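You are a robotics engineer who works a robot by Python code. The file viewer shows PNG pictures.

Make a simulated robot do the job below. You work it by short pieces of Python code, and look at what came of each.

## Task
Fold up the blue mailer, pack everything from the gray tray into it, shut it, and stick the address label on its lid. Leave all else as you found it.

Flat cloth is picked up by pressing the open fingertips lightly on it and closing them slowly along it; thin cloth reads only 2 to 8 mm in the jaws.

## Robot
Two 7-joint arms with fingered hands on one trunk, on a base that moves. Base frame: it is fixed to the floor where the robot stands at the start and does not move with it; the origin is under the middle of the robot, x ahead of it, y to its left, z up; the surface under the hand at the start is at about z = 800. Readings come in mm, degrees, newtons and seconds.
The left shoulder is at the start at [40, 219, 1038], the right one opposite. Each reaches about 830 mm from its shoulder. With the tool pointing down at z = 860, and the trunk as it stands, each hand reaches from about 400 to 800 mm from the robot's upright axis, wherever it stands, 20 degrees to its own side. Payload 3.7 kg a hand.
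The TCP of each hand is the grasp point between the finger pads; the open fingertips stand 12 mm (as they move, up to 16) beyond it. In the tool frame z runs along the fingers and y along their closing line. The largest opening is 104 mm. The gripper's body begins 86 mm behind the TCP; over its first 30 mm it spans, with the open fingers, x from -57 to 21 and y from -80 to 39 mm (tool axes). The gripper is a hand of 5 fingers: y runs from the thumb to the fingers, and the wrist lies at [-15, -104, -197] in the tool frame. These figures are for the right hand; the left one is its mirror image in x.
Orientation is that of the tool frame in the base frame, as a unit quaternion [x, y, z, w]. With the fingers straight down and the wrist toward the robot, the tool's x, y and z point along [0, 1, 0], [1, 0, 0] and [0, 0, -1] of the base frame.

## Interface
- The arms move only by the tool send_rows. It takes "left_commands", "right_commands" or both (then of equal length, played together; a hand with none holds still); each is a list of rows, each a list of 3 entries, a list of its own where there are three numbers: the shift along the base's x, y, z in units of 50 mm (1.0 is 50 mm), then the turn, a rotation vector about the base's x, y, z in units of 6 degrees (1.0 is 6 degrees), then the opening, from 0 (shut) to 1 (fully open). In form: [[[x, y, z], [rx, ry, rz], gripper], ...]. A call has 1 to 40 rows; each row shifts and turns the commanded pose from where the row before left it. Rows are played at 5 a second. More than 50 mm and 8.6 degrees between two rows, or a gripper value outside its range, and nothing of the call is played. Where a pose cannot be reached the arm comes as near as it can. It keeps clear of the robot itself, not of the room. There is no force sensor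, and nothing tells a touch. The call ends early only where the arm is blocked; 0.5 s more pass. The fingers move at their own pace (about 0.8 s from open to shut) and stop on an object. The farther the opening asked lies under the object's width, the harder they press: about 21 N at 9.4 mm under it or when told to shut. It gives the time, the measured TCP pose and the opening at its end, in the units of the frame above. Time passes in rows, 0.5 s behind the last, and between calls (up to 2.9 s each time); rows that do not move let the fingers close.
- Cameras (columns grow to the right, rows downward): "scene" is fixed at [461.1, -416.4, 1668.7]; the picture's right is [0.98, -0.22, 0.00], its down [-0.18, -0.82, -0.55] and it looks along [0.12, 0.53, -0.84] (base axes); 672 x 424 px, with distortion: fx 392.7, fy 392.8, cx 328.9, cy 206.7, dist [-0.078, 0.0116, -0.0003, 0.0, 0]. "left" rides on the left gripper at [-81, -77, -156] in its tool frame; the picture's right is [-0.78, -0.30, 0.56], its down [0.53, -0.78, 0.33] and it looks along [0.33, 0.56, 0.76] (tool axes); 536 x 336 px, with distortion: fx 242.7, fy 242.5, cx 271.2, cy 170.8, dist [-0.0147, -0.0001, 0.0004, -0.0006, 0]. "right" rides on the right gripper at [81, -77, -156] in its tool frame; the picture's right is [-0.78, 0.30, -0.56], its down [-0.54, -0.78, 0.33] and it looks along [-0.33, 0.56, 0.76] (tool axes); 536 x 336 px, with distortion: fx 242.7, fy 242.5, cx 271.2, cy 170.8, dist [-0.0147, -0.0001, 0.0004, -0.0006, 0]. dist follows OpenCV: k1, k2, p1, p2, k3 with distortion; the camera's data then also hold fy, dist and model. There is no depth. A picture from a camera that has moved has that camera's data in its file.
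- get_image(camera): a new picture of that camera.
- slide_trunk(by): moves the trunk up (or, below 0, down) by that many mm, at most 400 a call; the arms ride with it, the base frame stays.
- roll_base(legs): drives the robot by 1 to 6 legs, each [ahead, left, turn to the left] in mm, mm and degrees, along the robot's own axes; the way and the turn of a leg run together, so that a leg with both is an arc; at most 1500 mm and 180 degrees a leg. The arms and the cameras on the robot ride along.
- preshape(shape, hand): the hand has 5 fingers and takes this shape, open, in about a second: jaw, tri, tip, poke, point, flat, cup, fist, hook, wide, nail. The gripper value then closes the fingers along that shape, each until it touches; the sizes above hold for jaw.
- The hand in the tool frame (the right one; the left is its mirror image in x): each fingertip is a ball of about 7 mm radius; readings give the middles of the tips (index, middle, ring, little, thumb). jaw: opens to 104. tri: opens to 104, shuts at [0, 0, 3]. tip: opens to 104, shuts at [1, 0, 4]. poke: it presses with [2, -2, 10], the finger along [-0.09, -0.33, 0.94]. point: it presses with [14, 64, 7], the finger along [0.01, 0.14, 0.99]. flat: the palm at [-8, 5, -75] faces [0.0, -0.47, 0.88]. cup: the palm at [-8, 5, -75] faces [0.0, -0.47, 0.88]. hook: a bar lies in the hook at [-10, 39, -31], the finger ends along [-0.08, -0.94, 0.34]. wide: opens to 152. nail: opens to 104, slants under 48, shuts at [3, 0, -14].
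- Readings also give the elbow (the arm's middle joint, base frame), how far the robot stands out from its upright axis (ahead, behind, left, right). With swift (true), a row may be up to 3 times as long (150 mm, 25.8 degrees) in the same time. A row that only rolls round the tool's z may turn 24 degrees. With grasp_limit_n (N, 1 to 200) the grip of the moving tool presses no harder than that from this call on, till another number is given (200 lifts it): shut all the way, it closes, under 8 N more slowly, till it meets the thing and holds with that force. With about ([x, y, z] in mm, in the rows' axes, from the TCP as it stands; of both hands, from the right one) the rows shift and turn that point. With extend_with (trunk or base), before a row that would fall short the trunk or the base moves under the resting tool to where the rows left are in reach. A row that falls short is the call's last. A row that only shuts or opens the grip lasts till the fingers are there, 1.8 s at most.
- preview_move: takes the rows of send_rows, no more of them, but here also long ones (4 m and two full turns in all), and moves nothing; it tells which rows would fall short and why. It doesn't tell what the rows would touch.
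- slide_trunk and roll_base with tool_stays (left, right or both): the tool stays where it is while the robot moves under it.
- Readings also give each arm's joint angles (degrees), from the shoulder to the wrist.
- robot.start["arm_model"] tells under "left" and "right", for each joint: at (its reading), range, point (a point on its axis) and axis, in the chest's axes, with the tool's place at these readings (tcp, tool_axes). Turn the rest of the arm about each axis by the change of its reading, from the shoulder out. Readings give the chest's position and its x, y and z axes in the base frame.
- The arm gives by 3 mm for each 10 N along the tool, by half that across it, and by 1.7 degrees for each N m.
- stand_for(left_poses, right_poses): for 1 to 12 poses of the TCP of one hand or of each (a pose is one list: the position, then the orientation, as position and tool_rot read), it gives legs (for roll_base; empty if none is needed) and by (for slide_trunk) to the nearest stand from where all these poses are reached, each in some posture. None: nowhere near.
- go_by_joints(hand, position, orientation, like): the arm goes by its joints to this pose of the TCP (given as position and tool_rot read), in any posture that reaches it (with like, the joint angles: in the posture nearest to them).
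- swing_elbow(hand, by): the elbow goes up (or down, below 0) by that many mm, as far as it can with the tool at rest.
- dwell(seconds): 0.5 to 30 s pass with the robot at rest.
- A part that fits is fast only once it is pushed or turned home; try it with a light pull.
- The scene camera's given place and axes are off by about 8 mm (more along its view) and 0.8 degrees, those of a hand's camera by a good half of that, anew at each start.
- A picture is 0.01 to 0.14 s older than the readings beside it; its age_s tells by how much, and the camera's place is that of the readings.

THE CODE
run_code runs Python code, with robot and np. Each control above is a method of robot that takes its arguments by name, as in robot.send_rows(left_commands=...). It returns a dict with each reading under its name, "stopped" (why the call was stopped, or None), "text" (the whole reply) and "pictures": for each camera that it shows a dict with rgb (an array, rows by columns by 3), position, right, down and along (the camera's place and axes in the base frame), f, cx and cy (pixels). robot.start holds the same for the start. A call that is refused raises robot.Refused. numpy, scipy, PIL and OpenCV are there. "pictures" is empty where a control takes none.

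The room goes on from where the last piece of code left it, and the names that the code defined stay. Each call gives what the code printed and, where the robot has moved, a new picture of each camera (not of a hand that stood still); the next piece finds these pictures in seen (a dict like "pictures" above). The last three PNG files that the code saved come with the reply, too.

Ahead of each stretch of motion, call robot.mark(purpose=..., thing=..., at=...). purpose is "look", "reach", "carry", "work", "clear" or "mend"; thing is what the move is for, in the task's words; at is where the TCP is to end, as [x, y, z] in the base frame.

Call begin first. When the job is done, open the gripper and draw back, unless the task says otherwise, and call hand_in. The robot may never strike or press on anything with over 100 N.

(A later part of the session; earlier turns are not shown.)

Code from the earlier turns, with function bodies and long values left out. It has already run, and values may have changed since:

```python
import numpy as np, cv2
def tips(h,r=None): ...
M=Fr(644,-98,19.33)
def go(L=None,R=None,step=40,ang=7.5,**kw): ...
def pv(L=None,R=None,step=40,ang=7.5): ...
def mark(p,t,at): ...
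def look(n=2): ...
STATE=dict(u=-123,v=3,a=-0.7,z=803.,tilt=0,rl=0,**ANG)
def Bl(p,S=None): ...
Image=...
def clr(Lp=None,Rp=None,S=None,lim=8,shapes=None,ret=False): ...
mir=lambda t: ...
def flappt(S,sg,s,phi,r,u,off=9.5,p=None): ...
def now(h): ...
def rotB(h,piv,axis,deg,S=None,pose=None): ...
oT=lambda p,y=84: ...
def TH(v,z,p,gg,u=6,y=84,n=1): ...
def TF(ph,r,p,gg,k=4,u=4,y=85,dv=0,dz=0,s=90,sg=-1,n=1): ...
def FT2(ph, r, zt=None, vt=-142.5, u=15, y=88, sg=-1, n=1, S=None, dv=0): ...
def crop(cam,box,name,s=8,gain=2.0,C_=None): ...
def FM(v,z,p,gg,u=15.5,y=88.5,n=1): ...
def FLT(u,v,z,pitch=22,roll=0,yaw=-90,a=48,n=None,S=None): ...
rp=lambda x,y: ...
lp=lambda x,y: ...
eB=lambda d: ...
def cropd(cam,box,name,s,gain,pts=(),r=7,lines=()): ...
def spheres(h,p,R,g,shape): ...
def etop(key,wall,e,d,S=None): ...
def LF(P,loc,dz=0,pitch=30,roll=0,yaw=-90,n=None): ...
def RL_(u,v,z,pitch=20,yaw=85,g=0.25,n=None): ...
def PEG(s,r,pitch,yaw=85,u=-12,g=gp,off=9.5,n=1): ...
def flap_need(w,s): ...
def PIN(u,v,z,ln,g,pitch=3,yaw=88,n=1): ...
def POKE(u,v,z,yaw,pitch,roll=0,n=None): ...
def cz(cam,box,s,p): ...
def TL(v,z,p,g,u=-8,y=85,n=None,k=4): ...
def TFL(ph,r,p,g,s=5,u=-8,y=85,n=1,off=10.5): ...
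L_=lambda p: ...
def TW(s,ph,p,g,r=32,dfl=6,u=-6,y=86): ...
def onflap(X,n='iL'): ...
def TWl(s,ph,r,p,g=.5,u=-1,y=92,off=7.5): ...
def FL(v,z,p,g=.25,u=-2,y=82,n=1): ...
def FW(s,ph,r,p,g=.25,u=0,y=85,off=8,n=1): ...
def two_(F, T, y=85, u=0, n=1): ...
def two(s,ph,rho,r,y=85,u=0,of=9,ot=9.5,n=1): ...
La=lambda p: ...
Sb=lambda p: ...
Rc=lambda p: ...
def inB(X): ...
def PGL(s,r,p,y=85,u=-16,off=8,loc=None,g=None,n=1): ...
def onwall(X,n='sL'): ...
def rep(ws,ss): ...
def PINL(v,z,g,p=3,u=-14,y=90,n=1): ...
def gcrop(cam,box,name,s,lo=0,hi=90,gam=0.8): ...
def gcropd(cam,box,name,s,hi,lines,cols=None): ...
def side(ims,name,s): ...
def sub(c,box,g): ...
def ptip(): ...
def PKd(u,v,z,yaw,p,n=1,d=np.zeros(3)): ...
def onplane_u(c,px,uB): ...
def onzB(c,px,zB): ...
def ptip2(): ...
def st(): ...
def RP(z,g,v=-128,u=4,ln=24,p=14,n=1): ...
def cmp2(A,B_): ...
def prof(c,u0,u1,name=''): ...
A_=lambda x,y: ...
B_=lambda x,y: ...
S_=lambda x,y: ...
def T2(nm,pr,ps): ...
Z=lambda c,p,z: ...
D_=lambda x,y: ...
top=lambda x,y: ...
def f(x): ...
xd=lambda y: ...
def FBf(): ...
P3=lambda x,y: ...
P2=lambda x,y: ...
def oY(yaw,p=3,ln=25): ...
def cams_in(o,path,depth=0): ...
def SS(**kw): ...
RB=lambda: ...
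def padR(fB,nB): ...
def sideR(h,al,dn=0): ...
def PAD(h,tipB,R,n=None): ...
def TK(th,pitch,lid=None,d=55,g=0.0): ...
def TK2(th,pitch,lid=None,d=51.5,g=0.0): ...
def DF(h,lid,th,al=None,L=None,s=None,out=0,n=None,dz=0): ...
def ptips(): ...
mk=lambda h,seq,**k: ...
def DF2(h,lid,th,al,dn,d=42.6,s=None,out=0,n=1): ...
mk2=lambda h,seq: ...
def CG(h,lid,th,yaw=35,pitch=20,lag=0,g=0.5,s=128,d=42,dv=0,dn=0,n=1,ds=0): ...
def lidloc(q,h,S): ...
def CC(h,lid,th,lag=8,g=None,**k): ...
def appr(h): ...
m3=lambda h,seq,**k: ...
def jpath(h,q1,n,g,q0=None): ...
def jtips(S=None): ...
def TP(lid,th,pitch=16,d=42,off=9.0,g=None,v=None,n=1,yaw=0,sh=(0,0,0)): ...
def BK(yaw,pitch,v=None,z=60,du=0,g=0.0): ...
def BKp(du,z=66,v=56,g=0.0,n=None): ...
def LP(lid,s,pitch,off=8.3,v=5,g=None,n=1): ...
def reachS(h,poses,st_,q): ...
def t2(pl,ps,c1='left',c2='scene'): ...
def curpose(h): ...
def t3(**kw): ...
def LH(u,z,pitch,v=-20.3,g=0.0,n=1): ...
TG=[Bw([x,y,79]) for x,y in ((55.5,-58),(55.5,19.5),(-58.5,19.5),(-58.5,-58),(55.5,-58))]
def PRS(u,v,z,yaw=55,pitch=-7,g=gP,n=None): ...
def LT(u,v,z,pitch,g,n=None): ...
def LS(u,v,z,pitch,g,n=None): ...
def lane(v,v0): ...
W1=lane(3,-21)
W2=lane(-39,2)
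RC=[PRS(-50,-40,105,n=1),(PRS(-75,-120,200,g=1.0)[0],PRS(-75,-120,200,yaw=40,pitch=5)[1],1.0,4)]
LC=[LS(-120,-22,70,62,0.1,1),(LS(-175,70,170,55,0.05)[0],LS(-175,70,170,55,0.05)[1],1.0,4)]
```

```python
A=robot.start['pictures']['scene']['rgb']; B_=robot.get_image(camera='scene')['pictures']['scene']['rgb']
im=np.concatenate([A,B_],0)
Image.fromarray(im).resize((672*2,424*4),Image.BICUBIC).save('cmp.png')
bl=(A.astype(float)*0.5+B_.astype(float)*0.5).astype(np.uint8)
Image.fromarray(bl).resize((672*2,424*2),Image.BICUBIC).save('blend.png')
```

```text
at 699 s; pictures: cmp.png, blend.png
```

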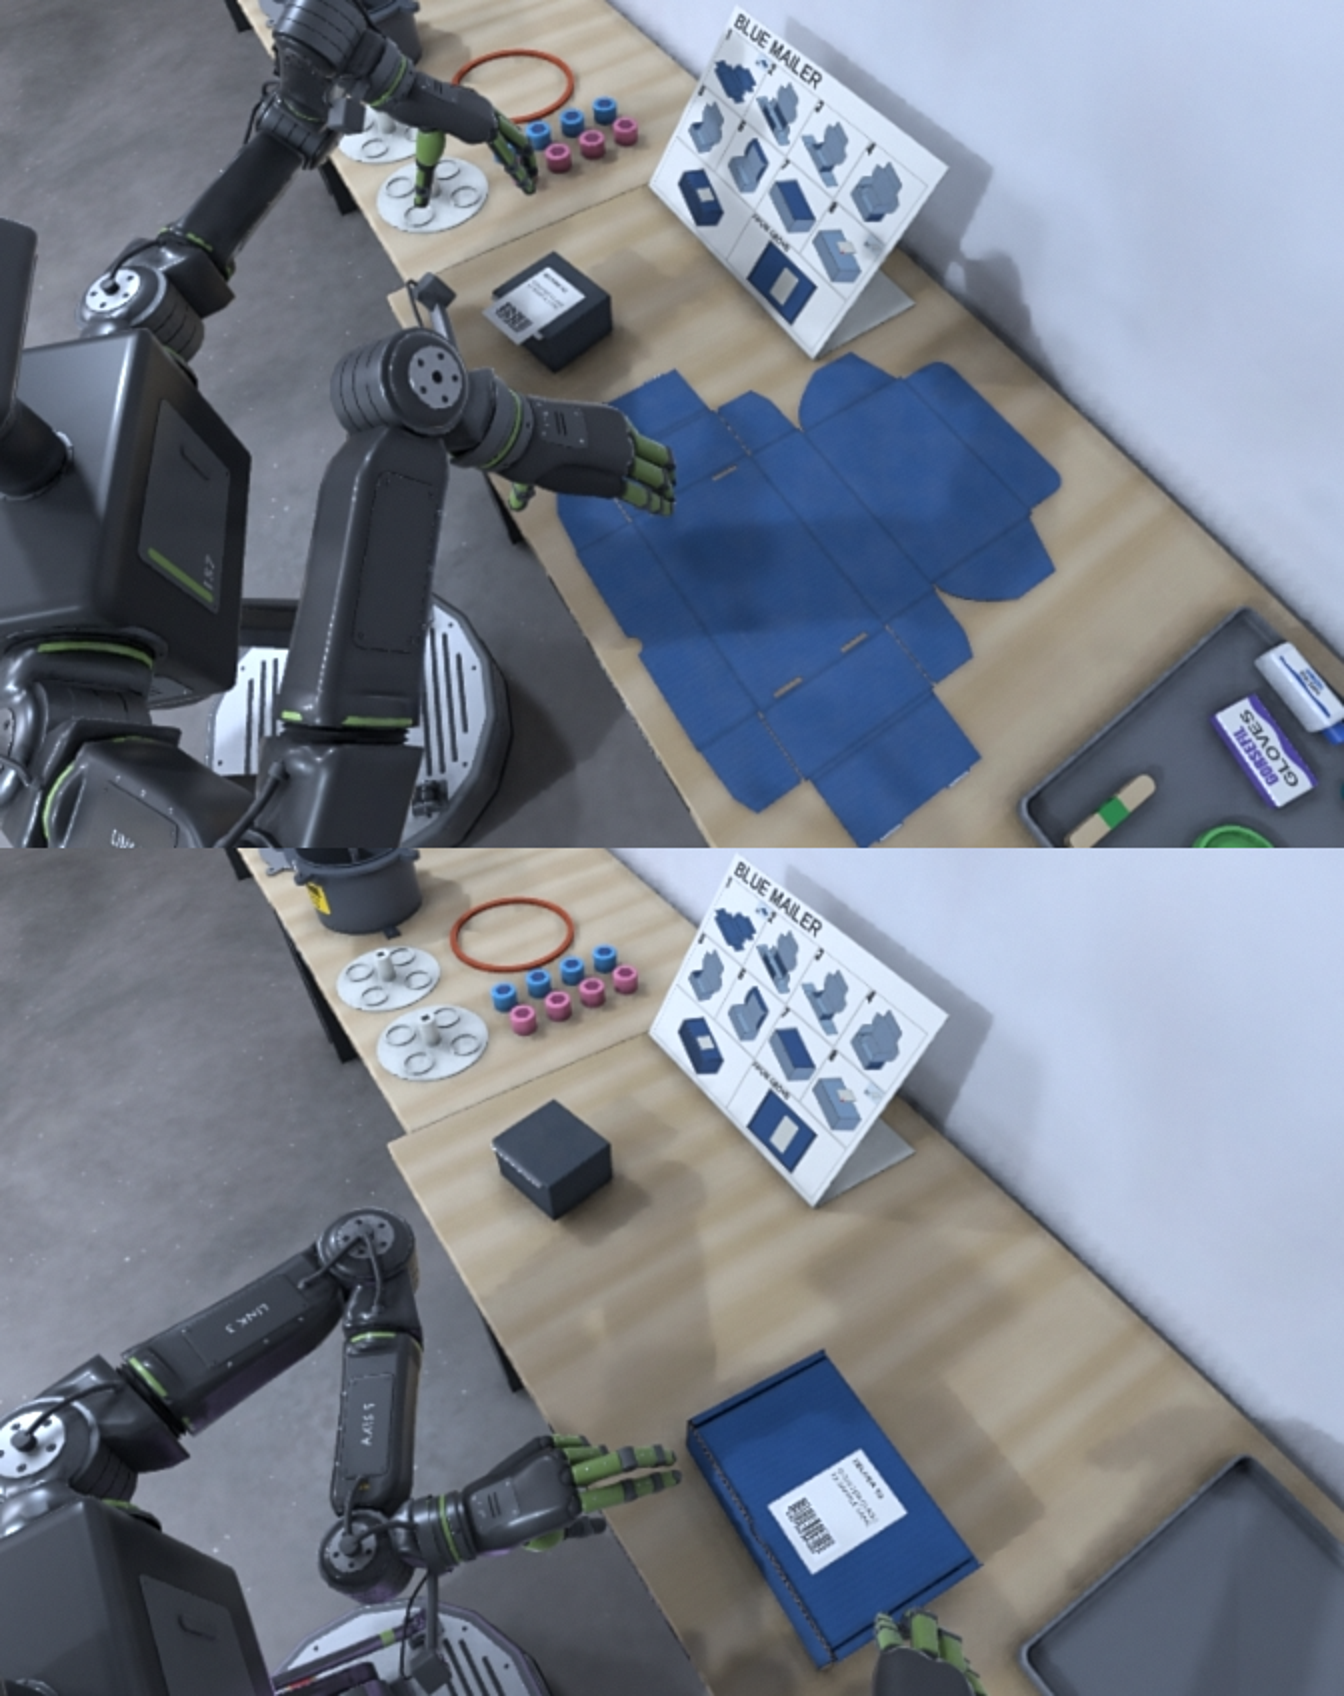

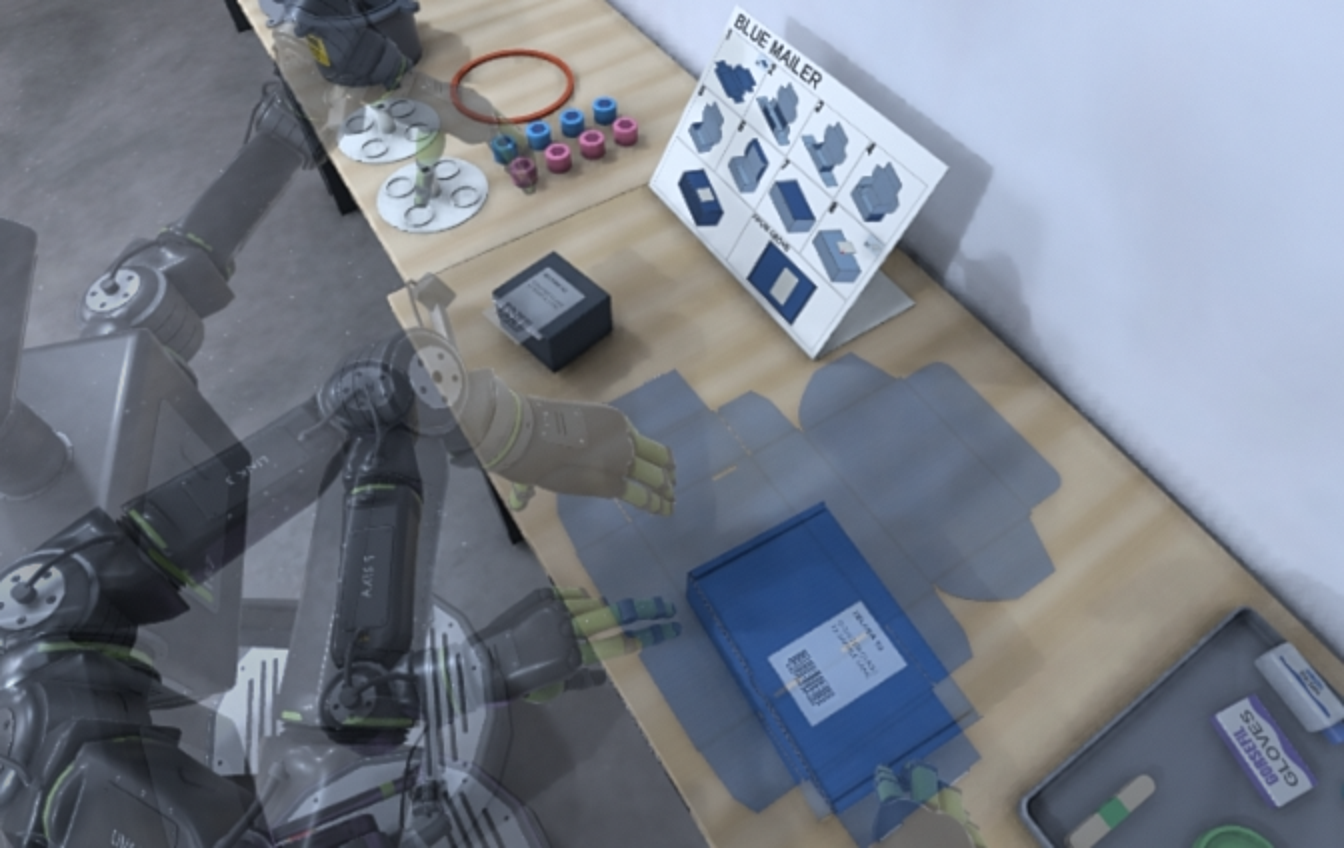

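Request:
hand_in()

```text
Handed in.
```

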